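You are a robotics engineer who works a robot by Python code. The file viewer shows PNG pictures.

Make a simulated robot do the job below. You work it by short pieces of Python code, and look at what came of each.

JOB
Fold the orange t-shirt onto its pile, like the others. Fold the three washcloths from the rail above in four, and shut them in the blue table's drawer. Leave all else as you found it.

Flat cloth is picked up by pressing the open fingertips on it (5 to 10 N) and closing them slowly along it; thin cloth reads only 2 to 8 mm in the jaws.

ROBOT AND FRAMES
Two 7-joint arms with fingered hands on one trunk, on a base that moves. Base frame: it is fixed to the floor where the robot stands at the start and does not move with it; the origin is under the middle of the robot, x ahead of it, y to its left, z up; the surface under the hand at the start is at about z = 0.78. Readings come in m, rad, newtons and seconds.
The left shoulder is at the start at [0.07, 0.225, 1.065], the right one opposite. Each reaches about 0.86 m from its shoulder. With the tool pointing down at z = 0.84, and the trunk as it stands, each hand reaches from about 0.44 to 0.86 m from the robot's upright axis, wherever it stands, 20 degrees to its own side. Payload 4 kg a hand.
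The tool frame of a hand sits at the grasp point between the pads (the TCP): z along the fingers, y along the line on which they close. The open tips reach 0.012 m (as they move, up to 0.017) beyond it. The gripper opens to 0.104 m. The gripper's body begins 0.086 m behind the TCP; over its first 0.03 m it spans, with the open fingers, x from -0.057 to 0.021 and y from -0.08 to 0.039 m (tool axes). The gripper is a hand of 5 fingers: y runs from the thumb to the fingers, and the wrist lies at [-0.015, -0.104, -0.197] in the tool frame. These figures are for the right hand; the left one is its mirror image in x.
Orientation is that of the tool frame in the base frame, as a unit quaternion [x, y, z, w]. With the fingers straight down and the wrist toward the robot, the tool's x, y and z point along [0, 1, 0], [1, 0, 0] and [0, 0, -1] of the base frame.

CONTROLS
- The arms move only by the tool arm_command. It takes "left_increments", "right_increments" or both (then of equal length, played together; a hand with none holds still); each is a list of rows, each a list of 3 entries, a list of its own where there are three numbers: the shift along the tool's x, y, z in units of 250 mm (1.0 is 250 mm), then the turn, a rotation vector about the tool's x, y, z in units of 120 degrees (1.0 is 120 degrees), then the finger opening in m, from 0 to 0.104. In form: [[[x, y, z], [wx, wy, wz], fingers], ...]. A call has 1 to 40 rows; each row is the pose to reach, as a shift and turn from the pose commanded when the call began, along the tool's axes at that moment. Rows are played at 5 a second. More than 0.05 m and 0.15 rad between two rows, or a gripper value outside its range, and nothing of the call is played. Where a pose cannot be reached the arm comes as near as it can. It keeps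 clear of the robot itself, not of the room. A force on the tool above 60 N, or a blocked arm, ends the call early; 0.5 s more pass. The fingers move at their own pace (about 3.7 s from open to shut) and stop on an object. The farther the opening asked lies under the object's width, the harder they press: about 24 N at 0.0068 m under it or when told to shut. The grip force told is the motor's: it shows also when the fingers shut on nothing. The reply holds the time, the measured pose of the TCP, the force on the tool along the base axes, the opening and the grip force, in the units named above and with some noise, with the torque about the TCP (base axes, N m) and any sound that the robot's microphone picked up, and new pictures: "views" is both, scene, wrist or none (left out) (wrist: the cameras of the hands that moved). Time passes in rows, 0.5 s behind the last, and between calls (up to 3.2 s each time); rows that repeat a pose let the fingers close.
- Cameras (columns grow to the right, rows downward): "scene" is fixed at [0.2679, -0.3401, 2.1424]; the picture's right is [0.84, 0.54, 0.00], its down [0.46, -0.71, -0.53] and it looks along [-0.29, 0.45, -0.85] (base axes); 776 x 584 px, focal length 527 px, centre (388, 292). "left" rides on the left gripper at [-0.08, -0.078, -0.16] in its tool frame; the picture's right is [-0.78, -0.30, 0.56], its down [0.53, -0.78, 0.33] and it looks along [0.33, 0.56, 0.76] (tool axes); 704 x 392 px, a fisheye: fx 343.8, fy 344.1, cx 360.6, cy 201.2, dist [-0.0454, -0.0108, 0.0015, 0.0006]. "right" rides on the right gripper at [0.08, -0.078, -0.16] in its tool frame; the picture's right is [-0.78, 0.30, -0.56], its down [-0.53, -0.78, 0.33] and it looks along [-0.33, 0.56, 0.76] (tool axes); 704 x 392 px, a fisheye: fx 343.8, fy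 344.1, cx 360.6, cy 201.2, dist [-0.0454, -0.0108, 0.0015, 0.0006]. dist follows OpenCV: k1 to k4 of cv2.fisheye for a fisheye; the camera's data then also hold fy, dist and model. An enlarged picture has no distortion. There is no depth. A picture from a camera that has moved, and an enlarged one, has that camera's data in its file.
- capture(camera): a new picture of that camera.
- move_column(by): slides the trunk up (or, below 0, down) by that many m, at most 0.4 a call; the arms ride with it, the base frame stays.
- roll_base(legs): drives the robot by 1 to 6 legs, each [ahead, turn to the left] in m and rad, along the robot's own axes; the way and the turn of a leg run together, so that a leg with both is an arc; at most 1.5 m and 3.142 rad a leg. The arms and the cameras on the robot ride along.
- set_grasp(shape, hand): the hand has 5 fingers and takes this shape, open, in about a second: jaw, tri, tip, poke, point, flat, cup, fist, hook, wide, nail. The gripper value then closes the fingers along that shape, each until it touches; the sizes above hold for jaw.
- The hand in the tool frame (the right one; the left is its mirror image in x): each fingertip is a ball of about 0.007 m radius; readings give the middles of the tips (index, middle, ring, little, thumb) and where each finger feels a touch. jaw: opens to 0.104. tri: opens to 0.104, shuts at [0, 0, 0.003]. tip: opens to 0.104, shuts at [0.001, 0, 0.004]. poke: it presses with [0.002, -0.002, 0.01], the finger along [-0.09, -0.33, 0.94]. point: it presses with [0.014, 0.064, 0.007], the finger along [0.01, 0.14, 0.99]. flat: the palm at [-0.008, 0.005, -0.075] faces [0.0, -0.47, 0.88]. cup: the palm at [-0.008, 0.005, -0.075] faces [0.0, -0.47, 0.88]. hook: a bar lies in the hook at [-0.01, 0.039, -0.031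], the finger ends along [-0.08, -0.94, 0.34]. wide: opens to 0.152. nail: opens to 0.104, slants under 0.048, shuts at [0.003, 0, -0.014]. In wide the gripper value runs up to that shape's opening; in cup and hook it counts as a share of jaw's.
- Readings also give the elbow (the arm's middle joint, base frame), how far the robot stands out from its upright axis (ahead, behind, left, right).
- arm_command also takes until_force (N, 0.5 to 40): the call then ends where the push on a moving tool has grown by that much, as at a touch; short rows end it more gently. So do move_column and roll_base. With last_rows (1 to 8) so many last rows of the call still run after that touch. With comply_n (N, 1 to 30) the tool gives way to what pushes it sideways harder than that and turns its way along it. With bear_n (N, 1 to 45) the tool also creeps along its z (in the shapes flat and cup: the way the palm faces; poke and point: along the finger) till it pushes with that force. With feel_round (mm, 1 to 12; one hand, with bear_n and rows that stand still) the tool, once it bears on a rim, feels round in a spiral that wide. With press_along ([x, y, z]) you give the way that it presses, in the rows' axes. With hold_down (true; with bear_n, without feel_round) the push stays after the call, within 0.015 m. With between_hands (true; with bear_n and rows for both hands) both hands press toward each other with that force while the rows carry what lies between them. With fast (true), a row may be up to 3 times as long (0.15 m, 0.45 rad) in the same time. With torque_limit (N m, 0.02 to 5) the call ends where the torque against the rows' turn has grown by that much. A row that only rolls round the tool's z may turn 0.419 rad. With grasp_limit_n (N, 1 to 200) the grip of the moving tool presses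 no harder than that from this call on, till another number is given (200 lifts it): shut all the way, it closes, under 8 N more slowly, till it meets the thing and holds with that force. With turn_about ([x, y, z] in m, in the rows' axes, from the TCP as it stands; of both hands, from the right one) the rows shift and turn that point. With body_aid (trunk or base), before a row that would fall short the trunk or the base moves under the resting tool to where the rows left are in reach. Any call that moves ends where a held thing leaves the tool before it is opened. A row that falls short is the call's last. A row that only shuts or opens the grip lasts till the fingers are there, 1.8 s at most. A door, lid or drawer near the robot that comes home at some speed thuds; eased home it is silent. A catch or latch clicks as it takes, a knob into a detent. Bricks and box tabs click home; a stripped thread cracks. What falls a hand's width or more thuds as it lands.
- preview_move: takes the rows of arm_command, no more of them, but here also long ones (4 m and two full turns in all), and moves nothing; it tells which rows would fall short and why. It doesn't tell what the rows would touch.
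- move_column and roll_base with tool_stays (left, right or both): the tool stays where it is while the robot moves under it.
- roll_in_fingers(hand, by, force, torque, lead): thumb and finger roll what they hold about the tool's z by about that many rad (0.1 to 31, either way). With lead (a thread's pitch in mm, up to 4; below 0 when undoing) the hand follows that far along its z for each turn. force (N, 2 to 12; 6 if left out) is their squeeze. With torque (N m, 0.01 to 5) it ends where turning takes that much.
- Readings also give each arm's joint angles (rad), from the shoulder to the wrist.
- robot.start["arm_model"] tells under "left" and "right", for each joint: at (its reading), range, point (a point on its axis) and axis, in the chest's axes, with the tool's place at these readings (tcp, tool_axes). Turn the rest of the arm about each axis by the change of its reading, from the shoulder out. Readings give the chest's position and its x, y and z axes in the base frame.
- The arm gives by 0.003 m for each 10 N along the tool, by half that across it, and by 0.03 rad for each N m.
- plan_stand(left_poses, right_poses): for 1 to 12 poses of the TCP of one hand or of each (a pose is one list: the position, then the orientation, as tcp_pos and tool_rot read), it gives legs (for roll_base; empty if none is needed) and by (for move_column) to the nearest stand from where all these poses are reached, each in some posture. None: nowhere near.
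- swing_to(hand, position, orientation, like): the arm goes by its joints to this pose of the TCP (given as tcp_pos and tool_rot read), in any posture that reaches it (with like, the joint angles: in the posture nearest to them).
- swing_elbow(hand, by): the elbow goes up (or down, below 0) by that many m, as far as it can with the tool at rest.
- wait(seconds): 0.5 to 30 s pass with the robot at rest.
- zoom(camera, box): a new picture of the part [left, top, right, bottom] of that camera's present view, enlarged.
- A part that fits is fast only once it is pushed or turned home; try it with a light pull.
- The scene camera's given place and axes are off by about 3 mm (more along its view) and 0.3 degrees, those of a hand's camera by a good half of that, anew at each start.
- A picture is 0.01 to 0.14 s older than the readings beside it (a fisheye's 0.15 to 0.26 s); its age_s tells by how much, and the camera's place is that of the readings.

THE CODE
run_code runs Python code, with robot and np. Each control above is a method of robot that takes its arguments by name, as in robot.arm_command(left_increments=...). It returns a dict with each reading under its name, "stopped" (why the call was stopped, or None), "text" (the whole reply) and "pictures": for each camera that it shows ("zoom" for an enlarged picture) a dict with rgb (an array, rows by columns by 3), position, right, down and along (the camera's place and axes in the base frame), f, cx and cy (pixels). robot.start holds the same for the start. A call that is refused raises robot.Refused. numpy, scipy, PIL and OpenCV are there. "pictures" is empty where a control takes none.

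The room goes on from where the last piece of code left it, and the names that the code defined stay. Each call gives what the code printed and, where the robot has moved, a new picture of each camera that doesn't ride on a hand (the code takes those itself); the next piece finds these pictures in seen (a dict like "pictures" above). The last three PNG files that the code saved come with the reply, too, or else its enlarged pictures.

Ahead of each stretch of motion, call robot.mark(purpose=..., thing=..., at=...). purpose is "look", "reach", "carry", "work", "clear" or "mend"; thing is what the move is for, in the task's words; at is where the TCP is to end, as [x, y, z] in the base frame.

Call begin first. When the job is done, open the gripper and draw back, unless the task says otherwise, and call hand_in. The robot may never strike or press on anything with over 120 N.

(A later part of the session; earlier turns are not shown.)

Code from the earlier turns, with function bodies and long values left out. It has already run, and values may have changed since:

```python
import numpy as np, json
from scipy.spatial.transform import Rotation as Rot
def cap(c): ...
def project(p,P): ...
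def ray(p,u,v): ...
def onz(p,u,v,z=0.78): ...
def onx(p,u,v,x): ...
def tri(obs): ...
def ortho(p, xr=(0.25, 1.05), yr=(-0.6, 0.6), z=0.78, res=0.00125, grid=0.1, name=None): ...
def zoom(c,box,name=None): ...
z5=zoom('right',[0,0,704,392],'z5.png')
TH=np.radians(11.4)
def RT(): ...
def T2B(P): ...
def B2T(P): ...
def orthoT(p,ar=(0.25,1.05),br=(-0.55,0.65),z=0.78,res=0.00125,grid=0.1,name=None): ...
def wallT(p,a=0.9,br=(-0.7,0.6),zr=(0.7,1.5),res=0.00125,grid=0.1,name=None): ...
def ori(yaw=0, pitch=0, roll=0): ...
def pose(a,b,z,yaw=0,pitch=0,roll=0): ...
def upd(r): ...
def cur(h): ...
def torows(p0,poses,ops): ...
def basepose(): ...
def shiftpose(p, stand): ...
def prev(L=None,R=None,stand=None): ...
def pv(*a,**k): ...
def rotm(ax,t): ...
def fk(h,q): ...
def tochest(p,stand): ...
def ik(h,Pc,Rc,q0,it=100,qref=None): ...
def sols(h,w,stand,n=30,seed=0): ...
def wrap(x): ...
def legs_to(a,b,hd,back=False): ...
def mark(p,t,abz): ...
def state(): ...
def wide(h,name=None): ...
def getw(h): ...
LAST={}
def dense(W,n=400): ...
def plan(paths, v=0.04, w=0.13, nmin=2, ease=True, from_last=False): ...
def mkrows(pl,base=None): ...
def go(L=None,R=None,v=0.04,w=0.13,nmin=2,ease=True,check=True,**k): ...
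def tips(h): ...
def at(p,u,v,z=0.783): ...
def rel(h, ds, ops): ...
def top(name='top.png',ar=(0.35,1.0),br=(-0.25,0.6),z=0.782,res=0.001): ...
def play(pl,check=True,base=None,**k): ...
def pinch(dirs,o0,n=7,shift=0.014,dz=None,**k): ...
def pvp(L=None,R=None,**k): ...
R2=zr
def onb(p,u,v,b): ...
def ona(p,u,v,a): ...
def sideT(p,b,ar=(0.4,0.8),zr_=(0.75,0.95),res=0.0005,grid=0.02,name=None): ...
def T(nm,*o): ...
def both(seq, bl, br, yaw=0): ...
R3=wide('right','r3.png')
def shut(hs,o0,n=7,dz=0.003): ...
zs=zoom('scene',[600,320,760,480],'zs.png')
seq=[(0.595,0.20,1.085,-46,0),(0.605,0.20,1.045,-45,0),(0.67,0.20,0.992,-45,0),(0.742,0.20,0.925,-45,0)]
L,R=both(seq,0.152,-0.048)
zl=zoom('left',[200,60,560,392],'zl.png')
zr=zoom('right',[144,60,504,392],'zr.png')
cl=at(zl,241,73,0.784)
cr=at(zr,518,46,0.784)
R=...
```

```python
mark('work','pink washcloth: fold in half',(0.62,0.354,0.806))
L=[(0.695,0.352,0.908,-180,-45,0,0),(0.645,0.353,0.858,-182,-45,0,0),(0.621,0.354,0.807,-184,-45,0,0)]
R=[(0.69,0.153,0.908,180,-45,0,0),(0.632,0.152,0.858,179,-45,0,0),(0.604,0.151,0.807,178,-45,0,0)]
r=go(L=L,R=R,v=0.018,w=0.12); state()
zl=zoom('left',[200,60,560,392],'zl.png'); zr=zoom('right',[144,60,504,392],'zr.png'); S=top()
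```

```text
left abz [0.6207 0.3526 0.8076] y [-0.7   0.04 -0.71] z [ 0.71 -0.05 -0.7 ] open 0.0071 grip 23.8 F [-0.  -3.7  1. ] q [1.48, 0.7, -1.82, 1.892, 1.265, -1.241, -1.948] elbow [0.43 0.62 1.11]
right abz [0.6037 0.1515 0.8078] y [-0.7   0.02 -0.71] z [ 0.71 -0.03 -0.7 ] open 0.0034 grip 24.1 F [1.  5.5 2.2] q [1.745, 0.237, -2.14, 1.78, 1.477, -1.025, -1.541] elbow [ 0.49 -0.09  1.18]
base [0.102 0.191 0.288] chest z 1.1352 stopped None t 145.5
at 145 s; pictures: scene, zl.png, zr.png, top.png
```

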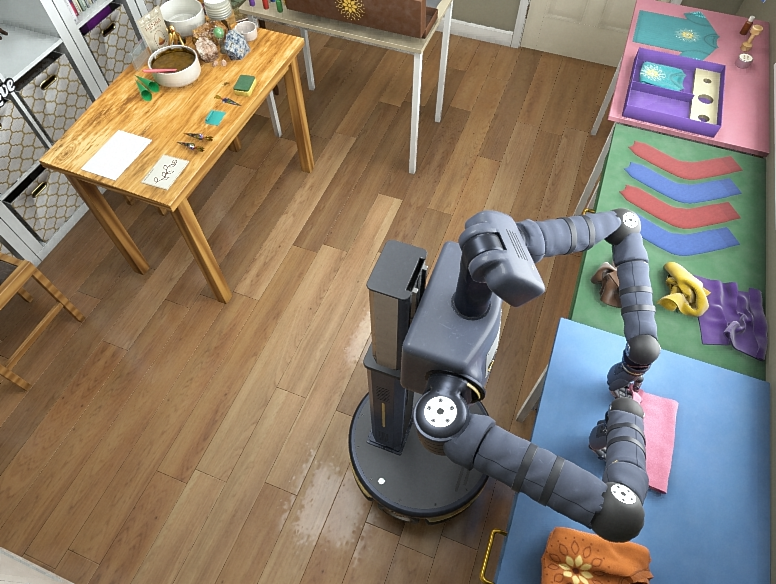

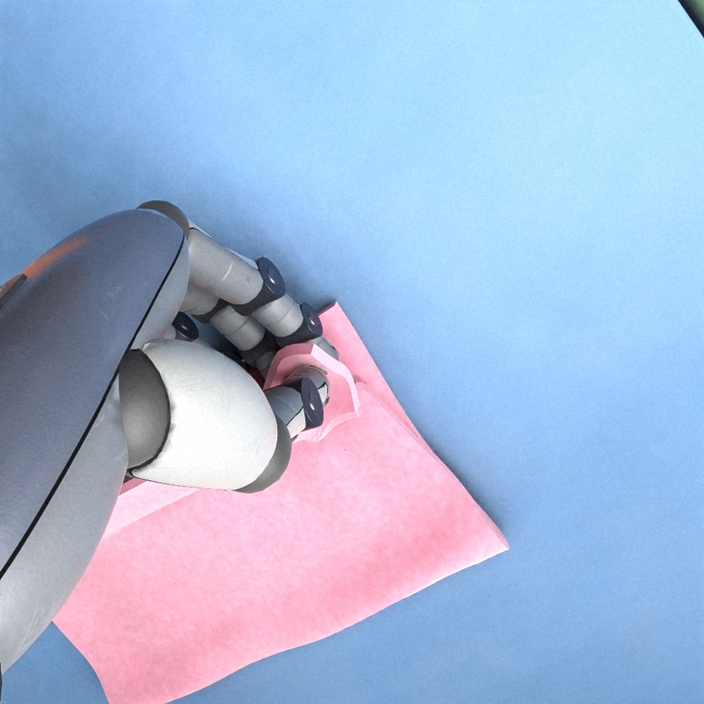

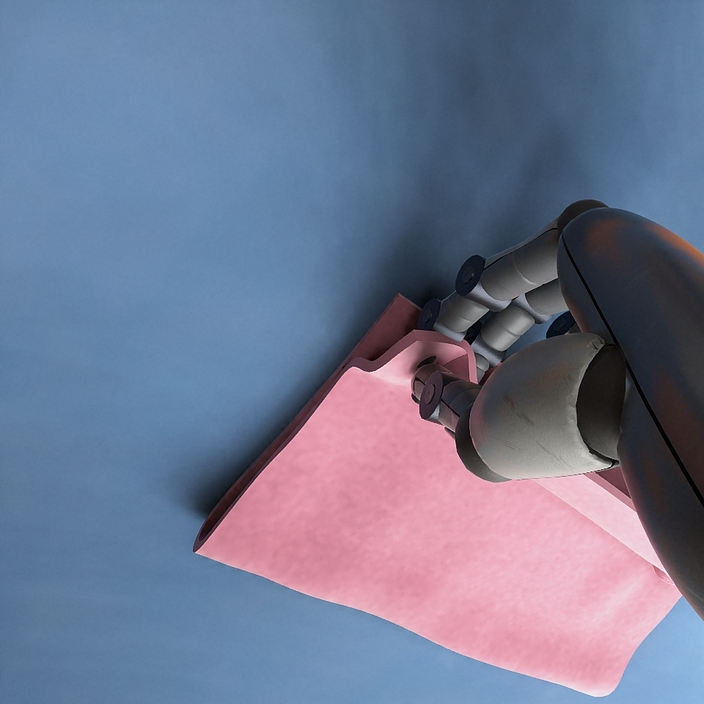

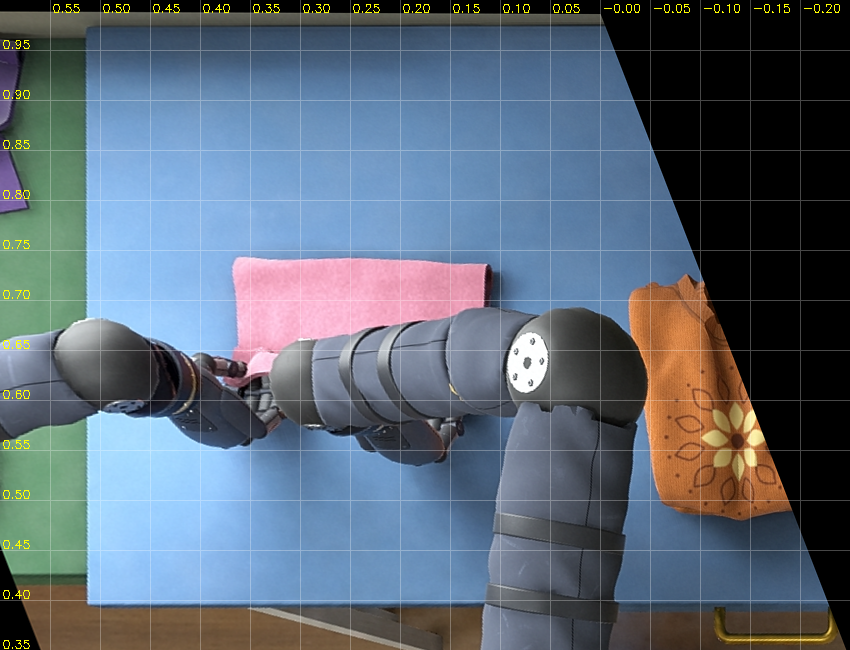

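```python
mark('clear','pink washcloth',(0.585,0.354,0.82))
r=go(L=[(0.621,0.353,0.812,-184,-45,0,0.018)],R=[(0.604,0.152,0.812,178,-45,0,0.018)],nmin=4,ease=False)
mark('reach','pink washcloth: left end',(0.668,0.345,0.825))
r=go(L=[(0.585,0.355,0.818,-182,-42,0,0.024),(0.59,0.37,0.87,-145,-22,0,0.034),(0.668,0.348,0.83,-90,4,0,0.036)],
     R=[(0.568,0.15,0.818,178,-42,0,0.024),(0.55,0.10,0.89,178,-48,0,0.034),(0.56,0.01,0.98,178,-60,0,0.04)],v=0.025,w=0.13)
state(); print(tips('left'))
zl=zoom('left',[200,60,560,392],'zl.png'); zr=wide('right','zr.png'); S=top()
```

```text
left abz [0.6677 0.3478 0.8293] y [-0.   -1.    0.07] z [-0.01 -0.07 -1.  ] open 0.0357 grip 0.1 F [-0.4  0.6  0.3] q [1.33, 0.723, -1.538, 1.319, 2.096, -1.066, -1.201] elbow [0.42 0.62 1.07]
right abz [0.5609 0.0106 0.9802] y [-0.51  0.02 -0.86] z [ 0.86 -0.03 -0.51] open 0.0391 grip 0.0 F [ 0.2  3.  -2.1] q [2.213, 0.796, -2.136, 2.358, 1.415, -1.19, -1.562] elbow [ 0.37 -0.26  1.27]
base [0.102 0.191 0.288] chest z 1.1352 stopped None t 150.5
[[0.6609 0.3243 0.8266]
 [0.6786 0.322  0.8273]
 [0.6954 0.3228 0.8307]
 [0.7103 0.3204 0.8431]
 [0.6678 0.3738 0.8248]]
at 150 s; pictures: scene, zl.png, zr.png, top.png
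```

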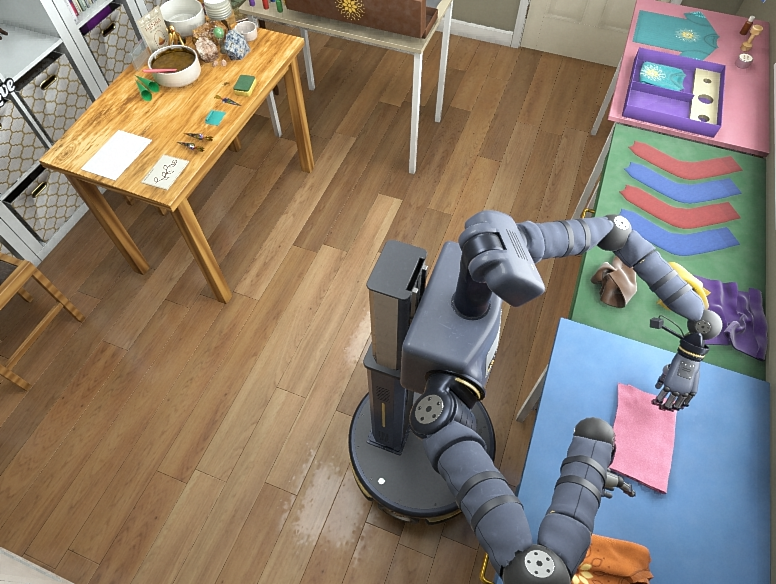

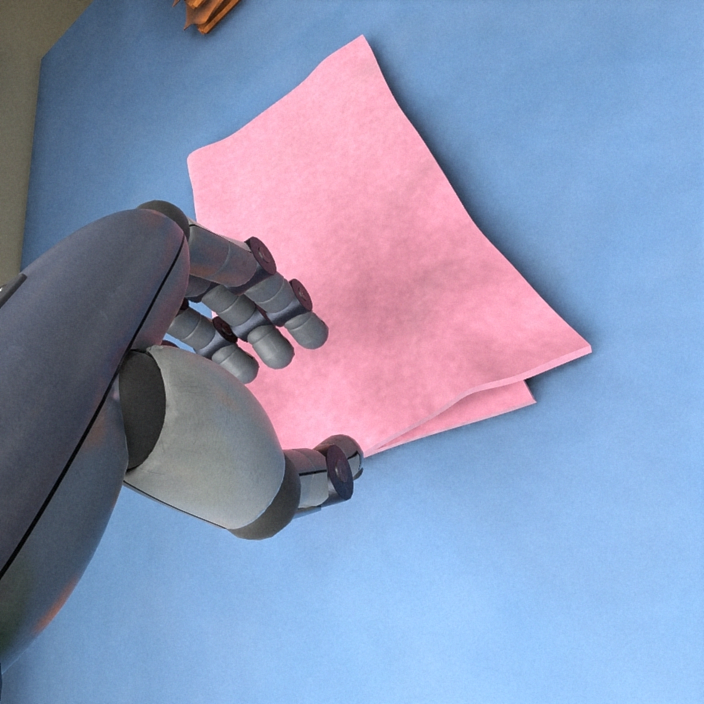

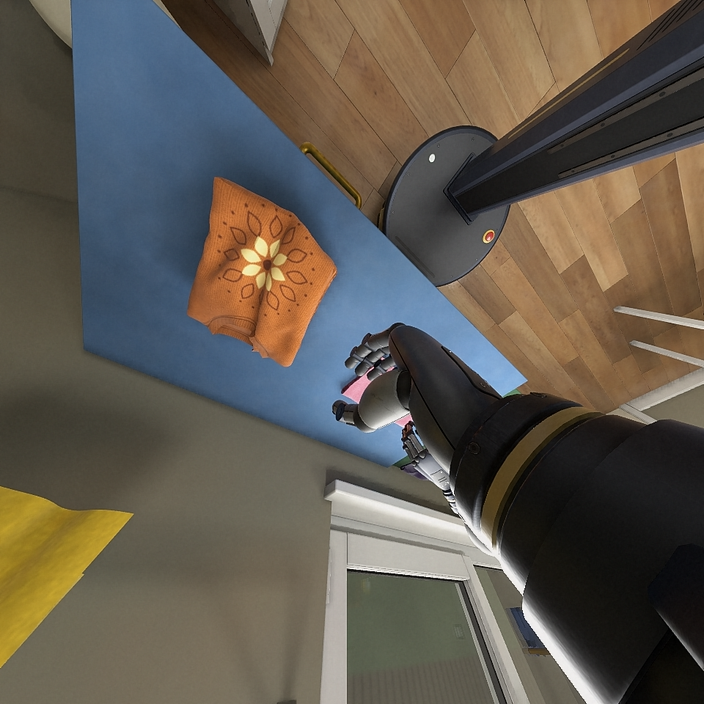

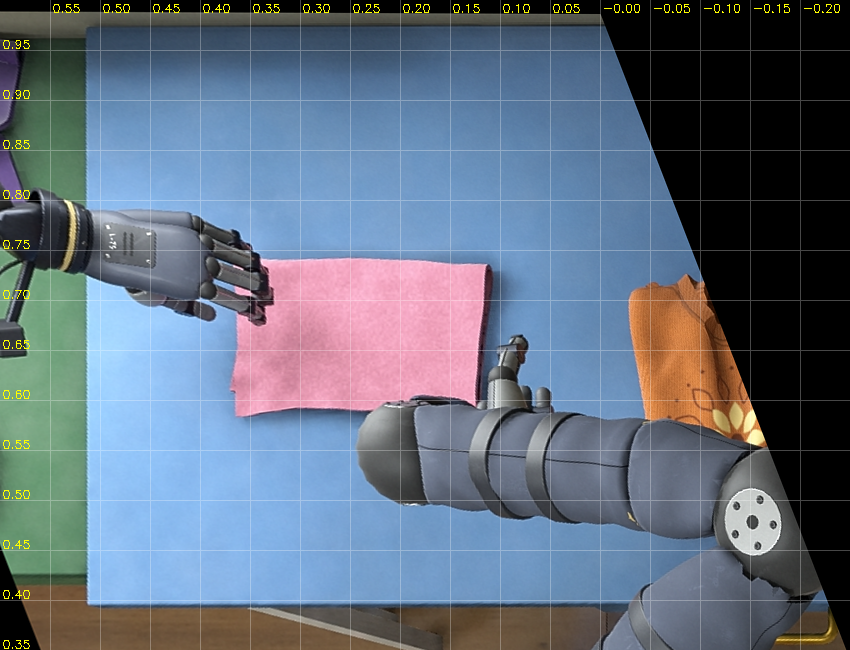

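```python
print('left end',at(zl,591,348,0.786),at(zl,470,392,0.787),at(zl,370,455,0.787),at(zl,535,403,0.783),'right end',at(zl,362,36,0.787),at(zl,189,157,0.793))
mark('reach','pink washcloth: left end',(0.658,0.337,0.796))
r=go(L=[(0.658,0.337,0.806,-90,2,0,0.036)],v=0.012,ease=False)
r=go(L=[(0.658,0.337,0.792,-90,2,0,0.036)],v=0.003,ease=False,until_force=6)
state(); print(tips('left'))
```

```text
left end [0.5785 0.369  0.786 ] [0.624  0.3631 0.787 ] [0.6734 0.367  0.787 ] [0.6053 0.3766 0.783 ] right end [0.5779 0.1215 0.787 ] [0.7281 0.1039 0.793 ]
STOPPED: stopped in row 5 (left hand): the force on the tool changed by as much as was asked; the commanded pose now lies on the row's line, as far along as the tool got
left abz [0.6581 0.3366 0.7978] y [-0.   -1.    0.04] z [ 0.   -0.04 -1.  ] open 0.0363 grip 0.1 F [-1.5 -0.3  3.5] q [1.283, 0.707, -1.555, 1.349, 2.028, -0.997, -1.173] elbow [0.42 0.62 1.06]
right abz [0.5604 0.0104 0.9803] y [-0.51  0.02 -0.86] z [ 0.86 -0.03 -0.51] open 0.0391 grip 0.2 F [ 0.1  1.6 -0.5] q [2.213, 0.794, -2.136, 2.358, 1.417, -1.19, -1.562] elbow [ 0.37 -0.26  1.27]
base [0.102 0.191 0.288] chest z 1.1351 stopped stopped in row 5 (left hand): the force on the tool changed by as much as was asked; the commanded pose now lies on the row's line, as far along as the tool got t 153.3
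[[0.6514 0.3131 0.7944]
 [0.6691 0.3108 0.7952]
 [0.6857 0.3115 0.7989]
 [0.7005 0.3088 0.8114]
 [0.6582 0.3627 0.794 ]]
at 153 s; pictures: scene
```

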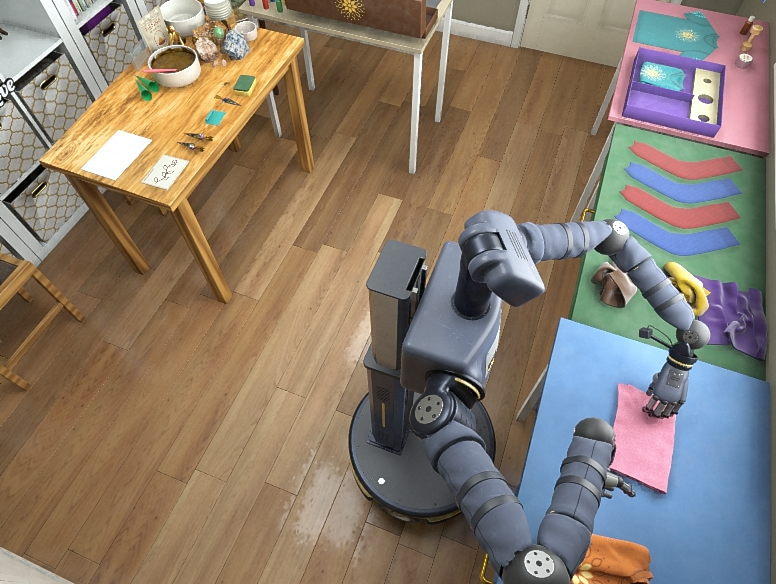

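```python
mark('work','pink washcloth: pinch the left end',(0.658,0.322,0.796))
r=pinch({'left':(0,-1)},0.036,n=8,shift=0.014,dz={'left':-0.0015})
state()
zl=zoom('left',[200,60,560,392],'zl.png'); S=top()
```

```text
left abz [0.6583 0.3236 0.7974] y [-0.   -1.    0.04] z [ 0.   -0.04 -1.  ] open 0.0102 grip 23.9 F [0.1 3.9 5.9] q [1.281, 0.682, -1.555, 1.351, 2.012, -0.984, -1.145] elbow [0.43 0.61 1.06]
right abz [0.5603 0.0106 0.9805] y [-0.51  0.02 -0.86] z [ 0.86 -0.03 -0.51] open 0.0391 grip 0.0 F [ 0.1  1.5 -0.7] q [2.213, 0.794, -2.136, 2.358, 1.415, -1.19, -1.562] elbow [ 0.37 -0.26  1.27]
base [0.102 0.191 0.288] chest z 1.1352 stopped None t 155.8
at 156 s; pictures: scene, zl.png, top.png
```

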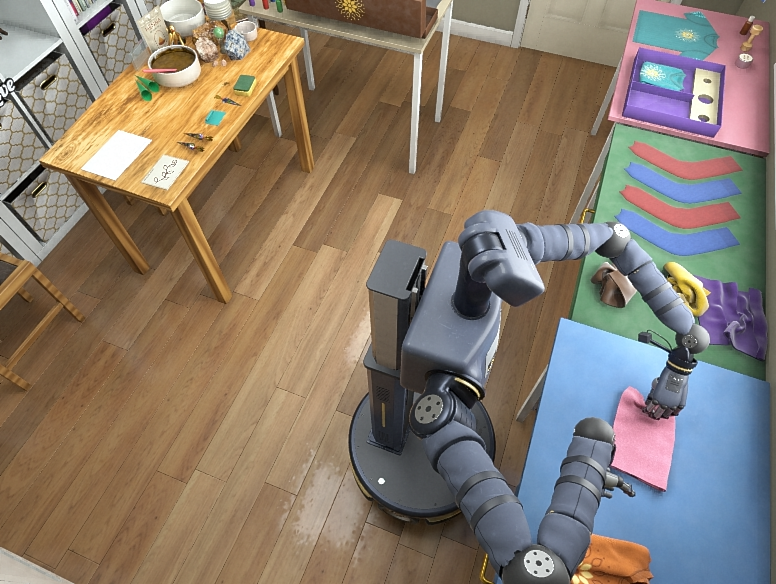

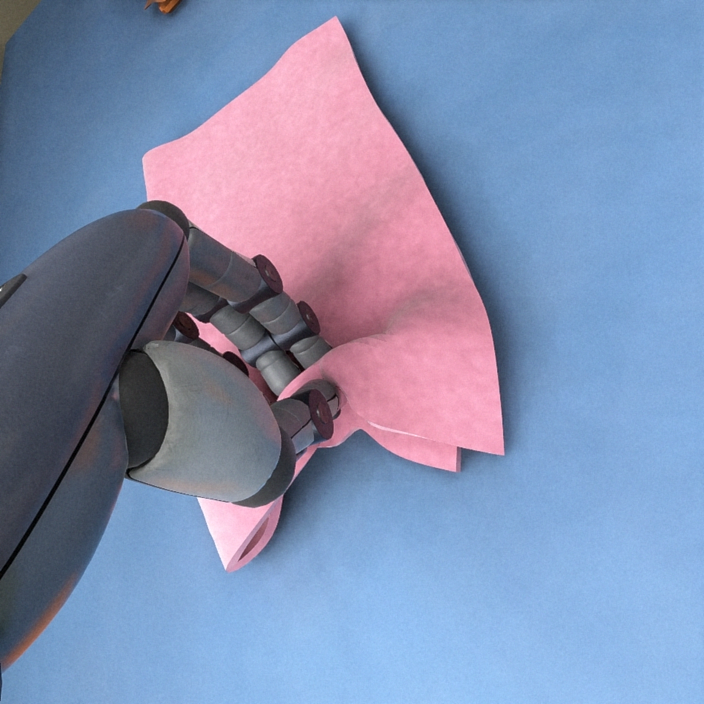

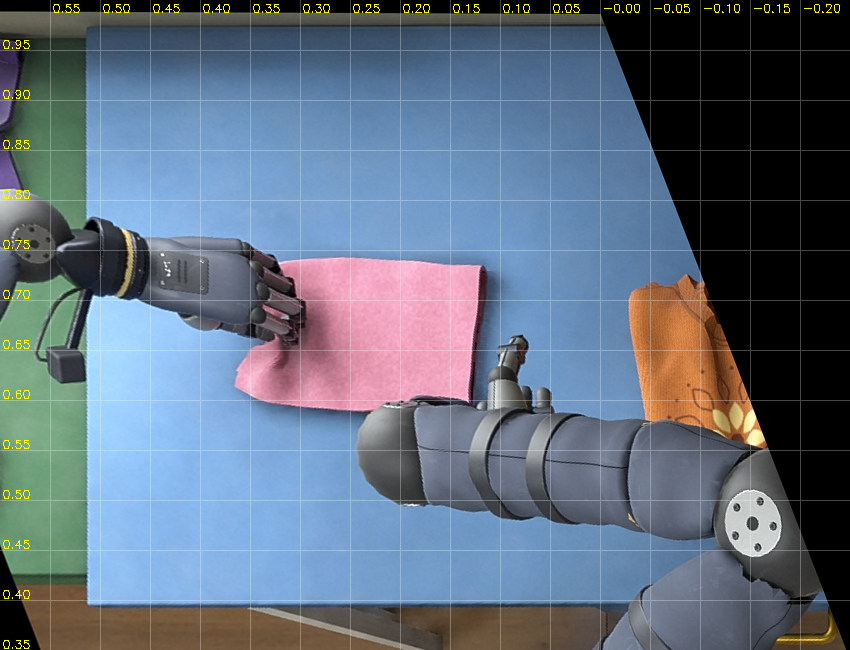

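```python
mark('work','pink washcloth: fold in four',(0.656,0.18,0.824))
L=[(0.658,0.312,0.84,-90,-4,0,0),(0.657,0.255,0.872,-91,-18,0,0),(0.656,0.203,0.853,-92,-32,0,0),(0.656,0.18,0.824,-93,-40,0,0)]
R=[(0.565,0.0,0.985,178,-62,0,0.04),(0.575,-0.03,1.0,178,-68,0,0.04),(0.585,-0.06,1.01,178,-73,0,0.04),(0.59,-0.07,1.015,178,-75,0,0.04)]
r=go(L=L,R=R,v=0.016,w=0.1); state()
zl=zoom('left',[200,60,560,392],'zl.png'); S=top()
```

```text
left abz [0.6566 0.1793 0.8215] y [-0.04 -0.76 -0.64] z [ 0.03  0.64 -0.77] open 0.0047 grip 23.6 F [-1.7  1.7  1.8] q [1.515, -0.059, -1.831, 0.976, 1.644, -1.374, -0.585] elbow [0.5  0.38 1.11]
right abz [ 0.5898 -0.0701  1.0144] y [-0.26  0.01 -0.96] z [ 0.96 -0.03 -0.26] open 0.0391 grip 0.0 F [ 0.8  0.9 -1.4] q [2.243, 1.15, -2.18, 2.44, 1.089, -1.215, -1.726] elbow [ 0.3  -0.33  1.22]
base [0.102 0.191 0.288] chest z 1.1358 stopped None t 159.4
at 160 s; pictures: scene, zl.png, top.png
```

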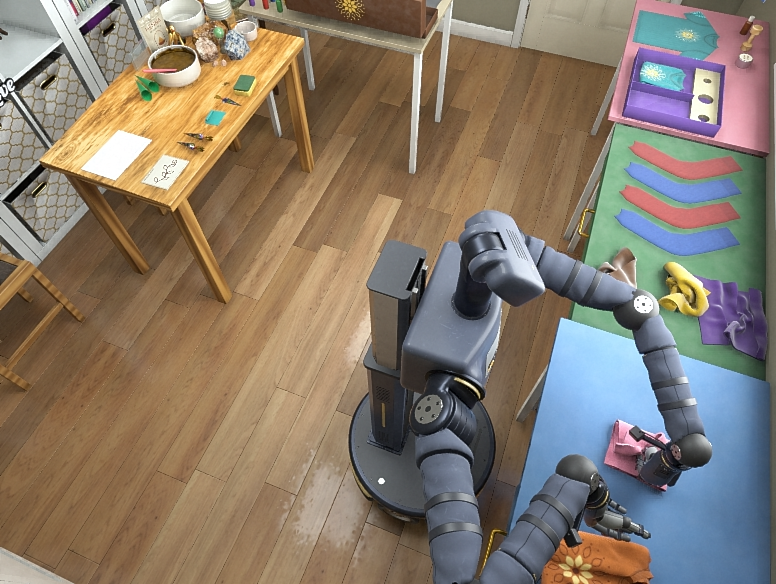

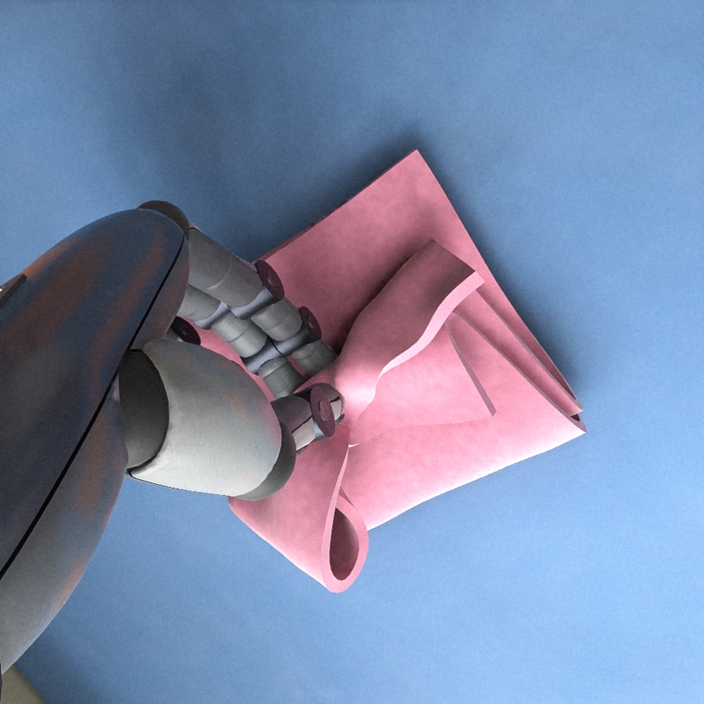

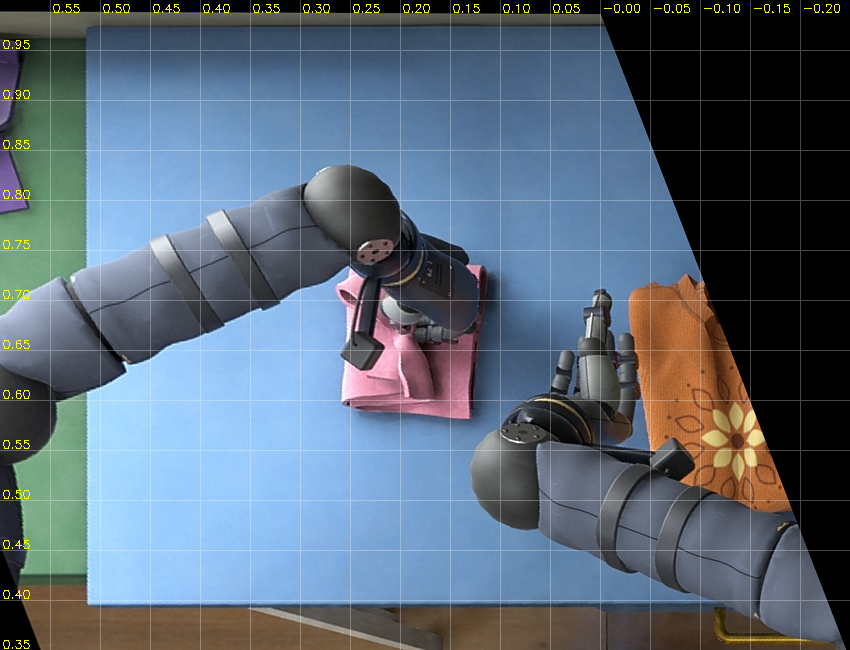

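```python
mark('work','pink washcloth: lay the end down',(0.656,0.162,0.829))
r=go(L=[(0.656,0.174,0.828,-93,-48,5,0),(0.656,0.160,0.83,-93,-42,5,0.032)],v=0.003,w=0.06,ease=False); state(); print(tips('left'))
zl=zoom('left',[200,60,560,392],'zl.png'); S=top()
```

```text
left abz [0.6558 0.16   0.83  ] y [-0.04 -0.74 -0.67] z [ 0.12  0.66 -0.74] open 0.0322 grip 0.0 F [-1.7  2.3  0.8] q [1.428, -0.087, -1.641, 1.005, 1.377, -1.489, -0.571] elbow [0.49 0.37 1.09]
right abz [ 0.5903 -0.0703  1.0149] y [-0.26  0.01 -0.96] z [ 0.96 -0.03 -0.26] open 0.0391 grip 0.2 F [ 1.8  0.8 -1.2] q [2.246, 1.15, -2.178, 2.436, 1.096, -1.216, -1.73] elbow [ 0.3  -0.33  1.22]
base [0.102 0.191 0.288] chest z 1.1348 stopped None t 161.8
[[0.6496 0.1463 0.8104]
 [0.6662 0.1446 0.8126]
 [0.6829 0.14   0.8158]
 [0.6962 0.1287 0.8258]
 [0.6568 0.1804 0.843 ]]
at 162 s; pictures: scene, zl.png, top.png
```

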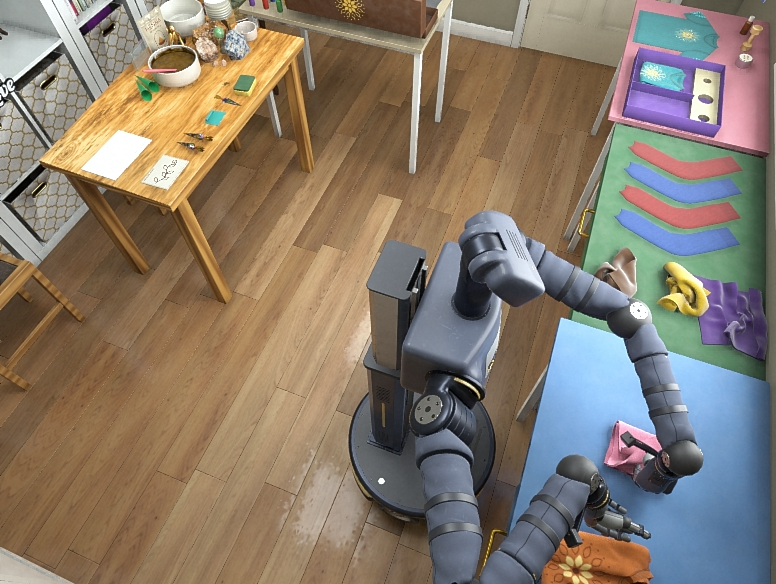

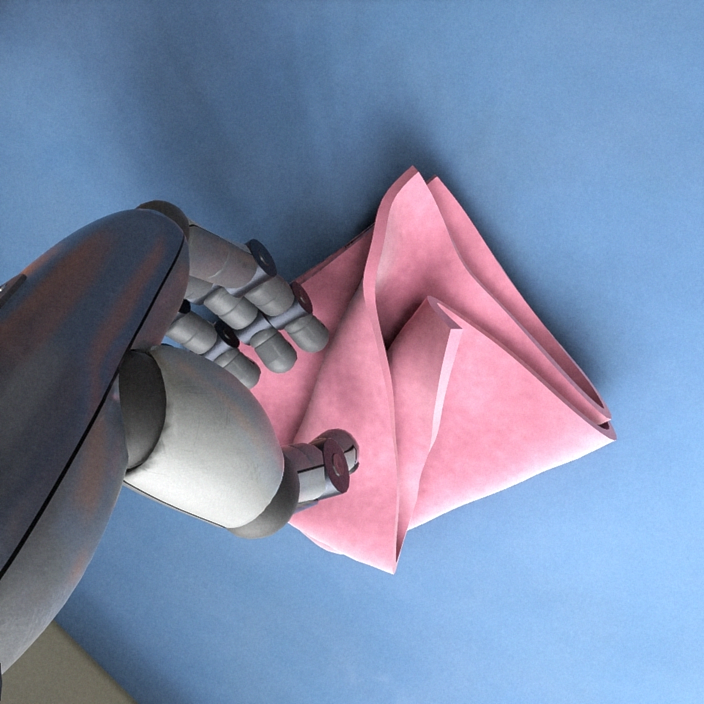

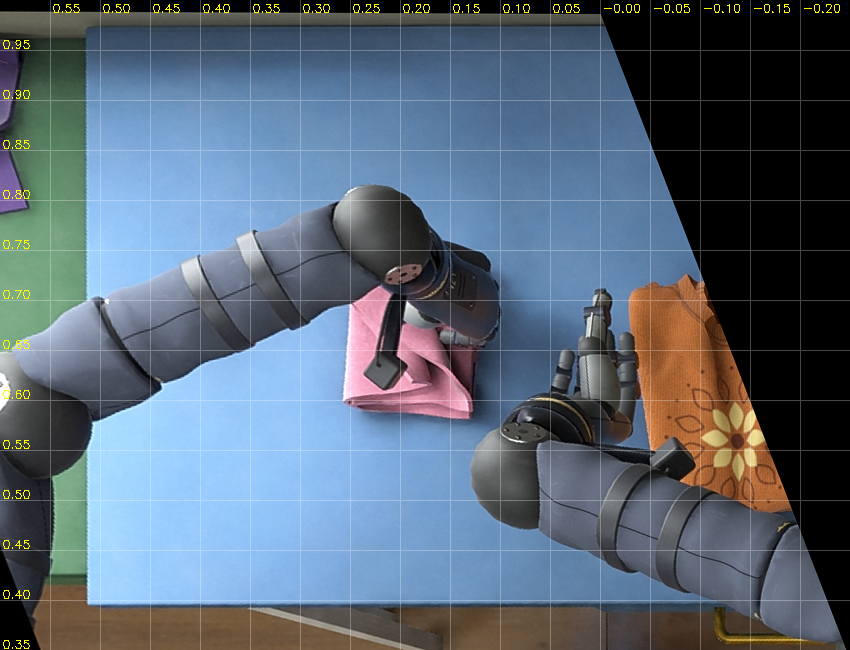

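```python
for z in (0.80,0.812):
    print(z,'tip',at(zl,395,573,z),'edge mid',at(zl,395,440,z),'near corner',at(zl,456,330,z),'back line',at(zl,430,297,z),at(zl,292,440,z),at(zl,360,285,z),'fold2',at(zl,615,438,z),at(zl,410,530,z))
zr=wide('right','zr.png'); z2=zoom('left',[280,160,520,392],'z2.png')
```

```text
0.8 tip [0.7112 0.2673 0.8   ] edge mid [0.6616 0.2103 0.8   ] near corner [0.6081 0.1853 0.8   ] back line [0.607  0.1683 0.8   ] [0.7018 0.1833 0.8   ] [0.6252 0.1469 0.8   ] fold2 [0.5898 0.2575 0.8   ] [0.688  0.2512 0.8   ]
0.812 tip [0.702  0.2584 0.812 ] edge mid [0.6554 0.2048 0.812 ] near corner [0.6052 0.1814 0.812 ] back line [0.6041 0.1654 0.812 ] [0.6931 0.1794 0.812 ] [0.6212 0.1453 0.812 ] fold2 [0.588  0.2491 0.812 ] [0.6802 0.2432 0.812 ]
at 162 s; pictures: zr.png, z2.png
```

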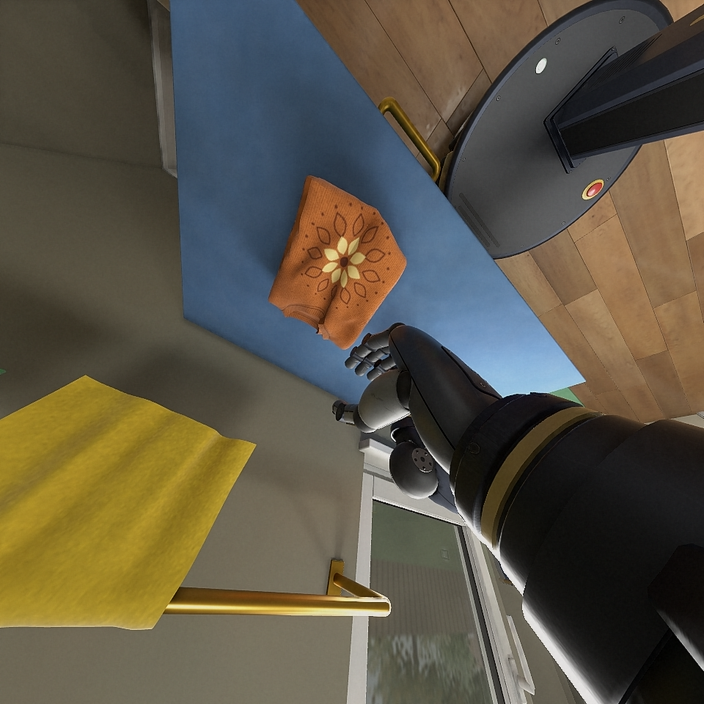

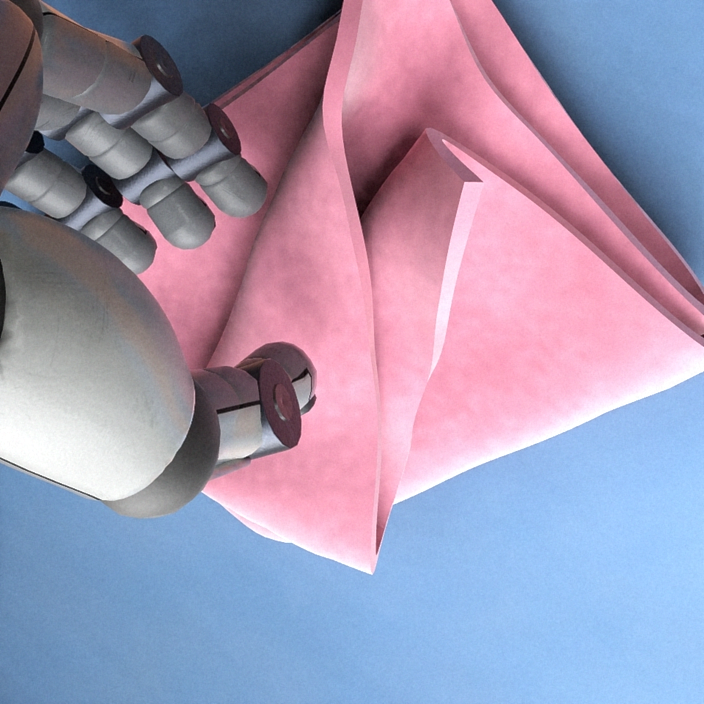

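```python
mark('mend','pink washcloth: turn the curled flap over',(0.68,0.085,0.84))
def thumbway(h,a,b,z,yaw,pitch,o,roll=0):
    R=Rot.from_euler('z',-TH)*ori(yaw,pitch,roll); t=R.apply([0,-(o/2+0.007),0.003])
    return (a-t[0],b-t[1],z-t[2],yaw,pitch,roll,o)
W=[(0.66,0.185,0.858,-90,-12,0,0.05)]+[thumbway('left',a,b,z,-88,22,0.06) for a,b,z in [(0.668,0.256,0.83),(0.668,0.248,0.809),(0.67,0.218,0.809),(0.674,0.195,0.822),(0.678,0.172,0.829),(0.682,0.145,0.822),(0.685,0.118,0.814),(0.68,0.10,0.835)]]
r=go(L=W,v=0.014,w=0.12); state(); print(tips('left'))
zl=zoom('left',[200,60,560,392],'zl.png'); S=top()
```

```text
left abz [0.6818 0.0667 0.8506] y [ 0.03 -0.93  0.37] z [ 0.02 -0.37 -0.93] open 0.0623 grip 0.1 F [ 0.6  1.9 -1.1] q [1.091, 0.155, -1.152, 1.089, 1.801, -0.906, -1.0] elbow [0.46 0.45 0.99]
right abz [ 0.5904 -0.0703  1.0148] y [-0.26  0.01 -0.96] z [ 0.96 -0.03 -0.26] open 0.0391 grip 0.0 F [ 0.1  1.2 -0.7] q [2.244, 1.15, -2.178, 2.438, 1.094, -1.215, -1.73] elbow [ 0.3  -0.33  1.22]
base [0.102 0.191 0.288] chest z 1.1352 stopped None t 167.4
[[0.6773 0.0312 0.8604]
 [0.6944 0.0313 0.8612]
 [0.7106 0.0325 0.8652]
 [0.7254 0.0364 0.8774]
 [0.6803 0.1003 0.8334]]
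at 167 s; pictures: scene, zl.png, top.png
```

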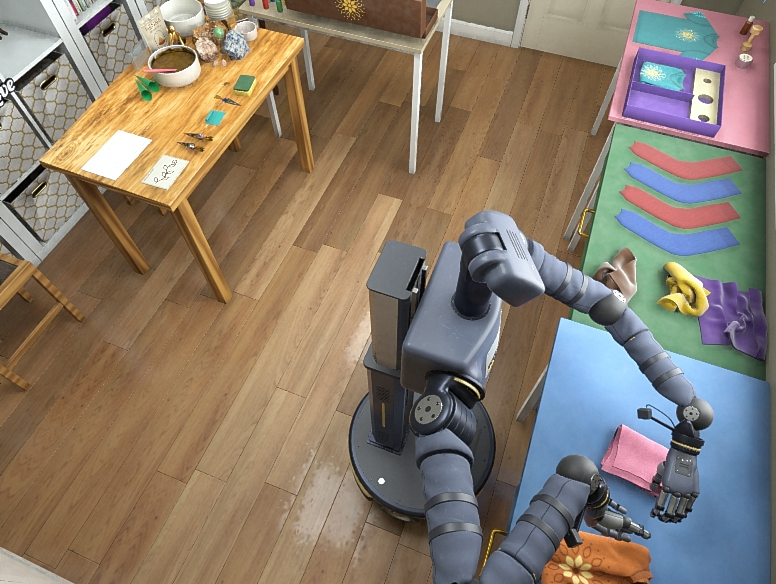

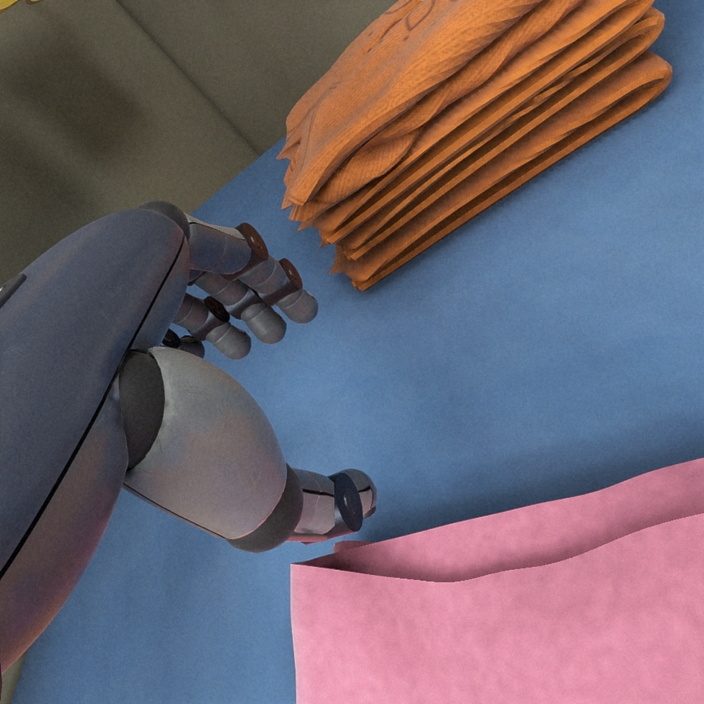

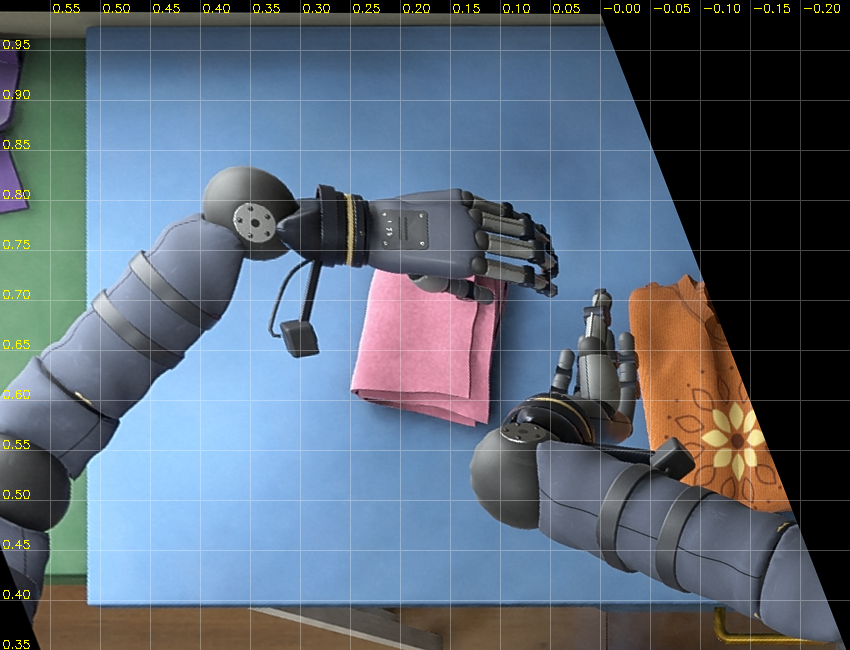

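```python
T('yellow FR',(R3,63,208),(R2,125,360)); T('yellow FR',(R3,63,208),(z5,506,309)); T('yellow FL',(R3,299,358),(z5,438,210))
def pvs(L,R,stand):
    # preview from the present pose to poses as they would be from another stand
    kw={}
    for h,W in(('left',L),('right',R)):
        if W is None: continue
        kw[h+'_increments']=torows(cur(h),[shiftpose(pose(*w[:6]),stand) if st_ else pose(*w[:6]) for w,st_ in W],[0.04]*len(W))
    t=robot.preview_move(**kw)['text']; return ' | '.join(l for l in t.split('\n') if 'fingertips at' not in l)
Lm=[((0.67,0.12,0.93,-115,-15,0),0),((0.68,0.22,1.02,-175,-95,0),0)]; Rm=[((0.61,-0.05,1.02,178,-85,0),0),((0.66,0.0,1.02,190,-110,0),0)]
for hd in (-22,-26,-30):
  for yw in (0,-10):
    L=Lm+[((0.755,-0.124,1.025,-180+yw,-135,0),1),((0.798,-0.124,1.068,-180+yw,-135,0),1),((0.65,-0.11,1.195,-180+yw,-102,0),1),((0.56,-0.09,1.245,-180+yw,-85,0),1)]
    R=Rm+[((0.752,-0.318,1.015,180+yw,-135,0),1),((0.795,-0.318,1.058,180+yw,-135,0),1),((0.65,-0.305,1.195,180+yw,-102,0),1),((0.55,-0.285,1.245,180+yw,-85,0),1)]
    print(hd,yw,pvs(L,R,(0.102,0.191,hd,0)))
```

```text
yellow FR [ 0.7917 -0.3327  1.0424] [0.0012 0.0012]
yellow FR [ 0.7921 -0.3347  1.0427] [0.0001 0.0001]
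yellow FL [ 0.7942 -0.1076  1.0527] [0.0003 0.0003]
-22 0 every row is in reach
-22 -10 every row is in reach
-26 0 every row is in reach
-26 -10 every row is in reach
-30 0 every row is in reach
-30 -10 every row is in reach
at 167 s; pictures: scene
```

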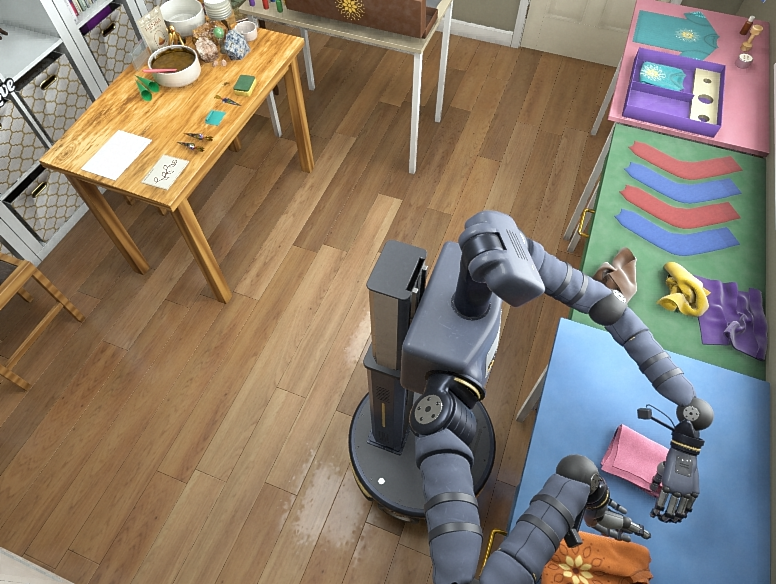

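```python
def roll(legs,**k):
    h0=basepose()[2]; r=upd(robot.roll_base(legs=legs,**k)); dh=basepose()[2]-h0
    for h in LAST:
        LAST[h][3]+=dh; LAST[h]=getw(h)
    if r['stopped']: print('STOPPED',r['stopped'])
    return r
mark('reach','yellow washcloth',(0.757,-0.124,1.03))
r=go(L=[(0.68,0.11,0.92,-105,0,0,0.05),(0.70,0.19,1.02,-150,-100,0,0.04)],v=0.04,w=0.14)
S=top(); PINK=S
r=roll([[0,float(np.radians(-26-basepose()[2]))]]); state()
r=go(L=[(0.757,-0.124,1.028,-180,-130,0,0.04)],R=[(0.62,-0.30,1.02,172,-108,0,0.04),(0.752,-0.317,1.018,180,-130,0,0.04)]); state()
zl=zoom('left',[200,60,520,380],'zl.png'); zr=zoom('right',[184,60,504,380],'zr.png')
```

```text
left abz [ 0.6408 -0.0692  1.02  ] y [ 0.17  0.02 -0.99] z [0.98 0.07 0.17] open 0.0412 grip 0.0 F [-1.7  2.  -1.1] q [1.634, -0.072, -1.778, 1.496, 0.684, -1.895, -1.145] elbow [0.54 0.19 1.15]
right abz [ 0.4292 -0.2566  1.0146] y [-0.23  0.12 -0.97] z [ 0.85 -0.45 -0.26] open 0.0391 grip 0.0 F [ 1.4  0.9 -1.7] q [2.239, 1.145, -2.178, 2.438, 1.084, -1.222, -1.716] elbow [ 0.06 -0.36  1.22]
base [  0.1     0.188 -25.437] chest z 1.1358 stopped None t 173.7
Traceback (most recent call last):
  File "code76", line 12, in <module>
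    r=go(L=[(0.757,-0.124,1.028,-180,-130,0,0.04)],R=[(0.62,-0.30,1.02,172,-108,0,0.04),(0.752,-0.317,1.018,180,-130,0,0.04)]); state()
  File "code13", line 62, in go
    return play(plan(paths,v,w,nmin,ease),check,**k)
                ~~~~^^^^^^^^^^^^^^^^^^^^^
  File "code13", line 25, in plan
    seg=np.max([np.maximum(np.linalg.norm(np.diff(W[:,:3],axis=0),axis=1)/v,np.radians(np.linalg.norm(np.diff(W[:,3:6],axis=0),axis=1))/w) for W in Ws.values()],axis=0)
ValueError: setting an array element with a sequence. The requested array has an inhomogeneous shape after 1 dimensions. The detected shape was (2,) + inhomogeneous part.
at 174 s; pictures: scene, top.png
```

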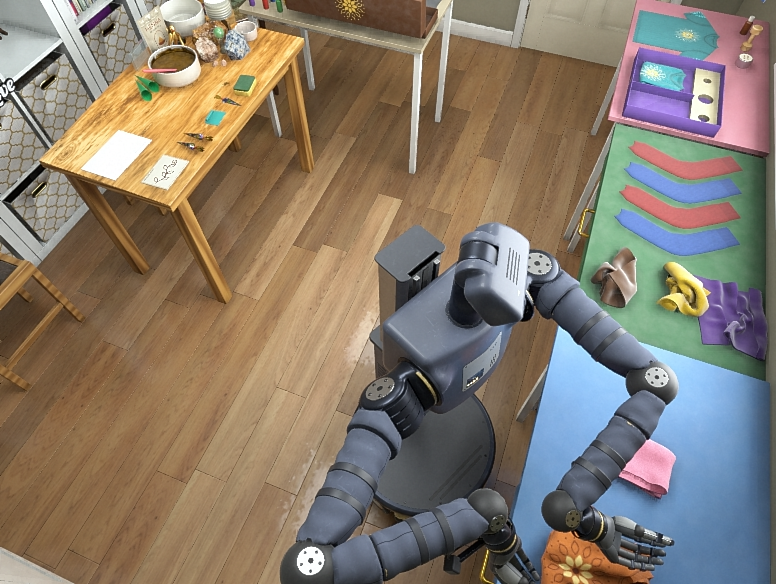

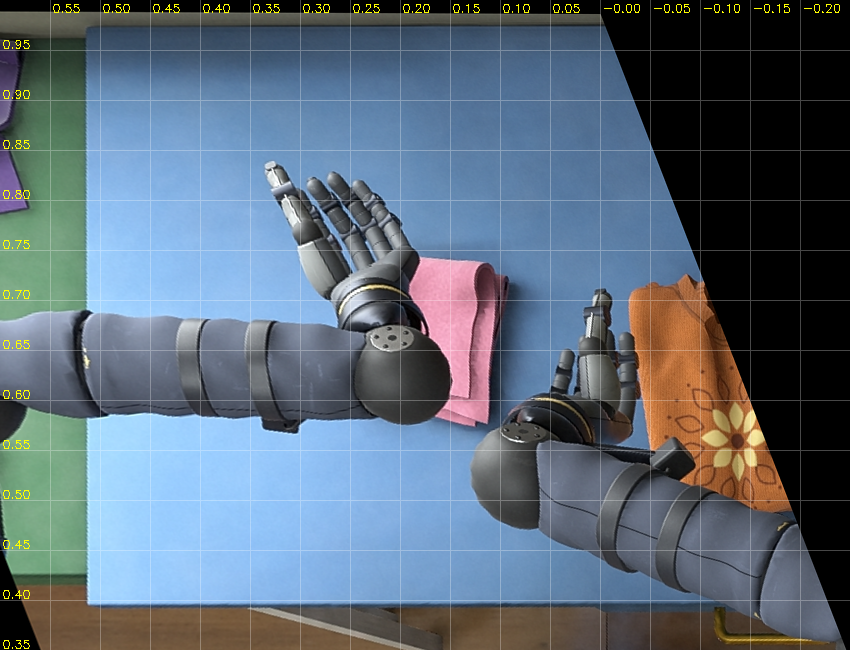

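```python
print(getw('left'),getw('right'))
r=go(L=[(0.71,-0.105,1.024,-178,-117,0,0.04),(0.757,-0.124,1.028,-180,-130,0,0.04)],R=[(0.62,-0.30,1.02,172,-108,0,0.04),(0.752,-0.317,1.018,180,-130,0,0.04)]); state()
zl=zoom('left',[200,60,520,380],'zl.png'); zr=zoom('right',[184,60,504,380],'zr.png'); R4=wide('right','r4.png')
```

```text
[   0.64076029   -0.06921654    1.02       -174.35058769  -99.58960272    1.53720489    0.04      ] [  0.42915035  -0.25658688   1.0146     151.92775688 -75.01412567  -0.0851019    0.04      ]
left abz [ 0.7572 -0.1233  1.0278] y [ 0.64 -0.   -0.77] z [ 0.77 -0.    0.64] open 0.0412 grip 0.0 F [-0.5  1.9 -0.1] q [1.285, -0.169, -1.632, 0.89, -0.267, -1.538, -1.384] elbow [0.51 0.17 1.04]
right abz [ 0.753  -0.3149  1.0186] y [ 0.64  0.   -0.77] z [0.77 0.   0.64] open 0.0391 grip 0.1 F [-0.1 -2.1 -2.4] q [0.909, 0.497, -0.834, 1.154, -1.103, 0.037, -1.14] elbow [ 0.22 -0.28  0.96]
base [  0.1     0.188 -25.437] chest z 1.1357 stopped None t 177.1
at 177 s; pictures: scene, zl.png, zr.png, r4.png
```

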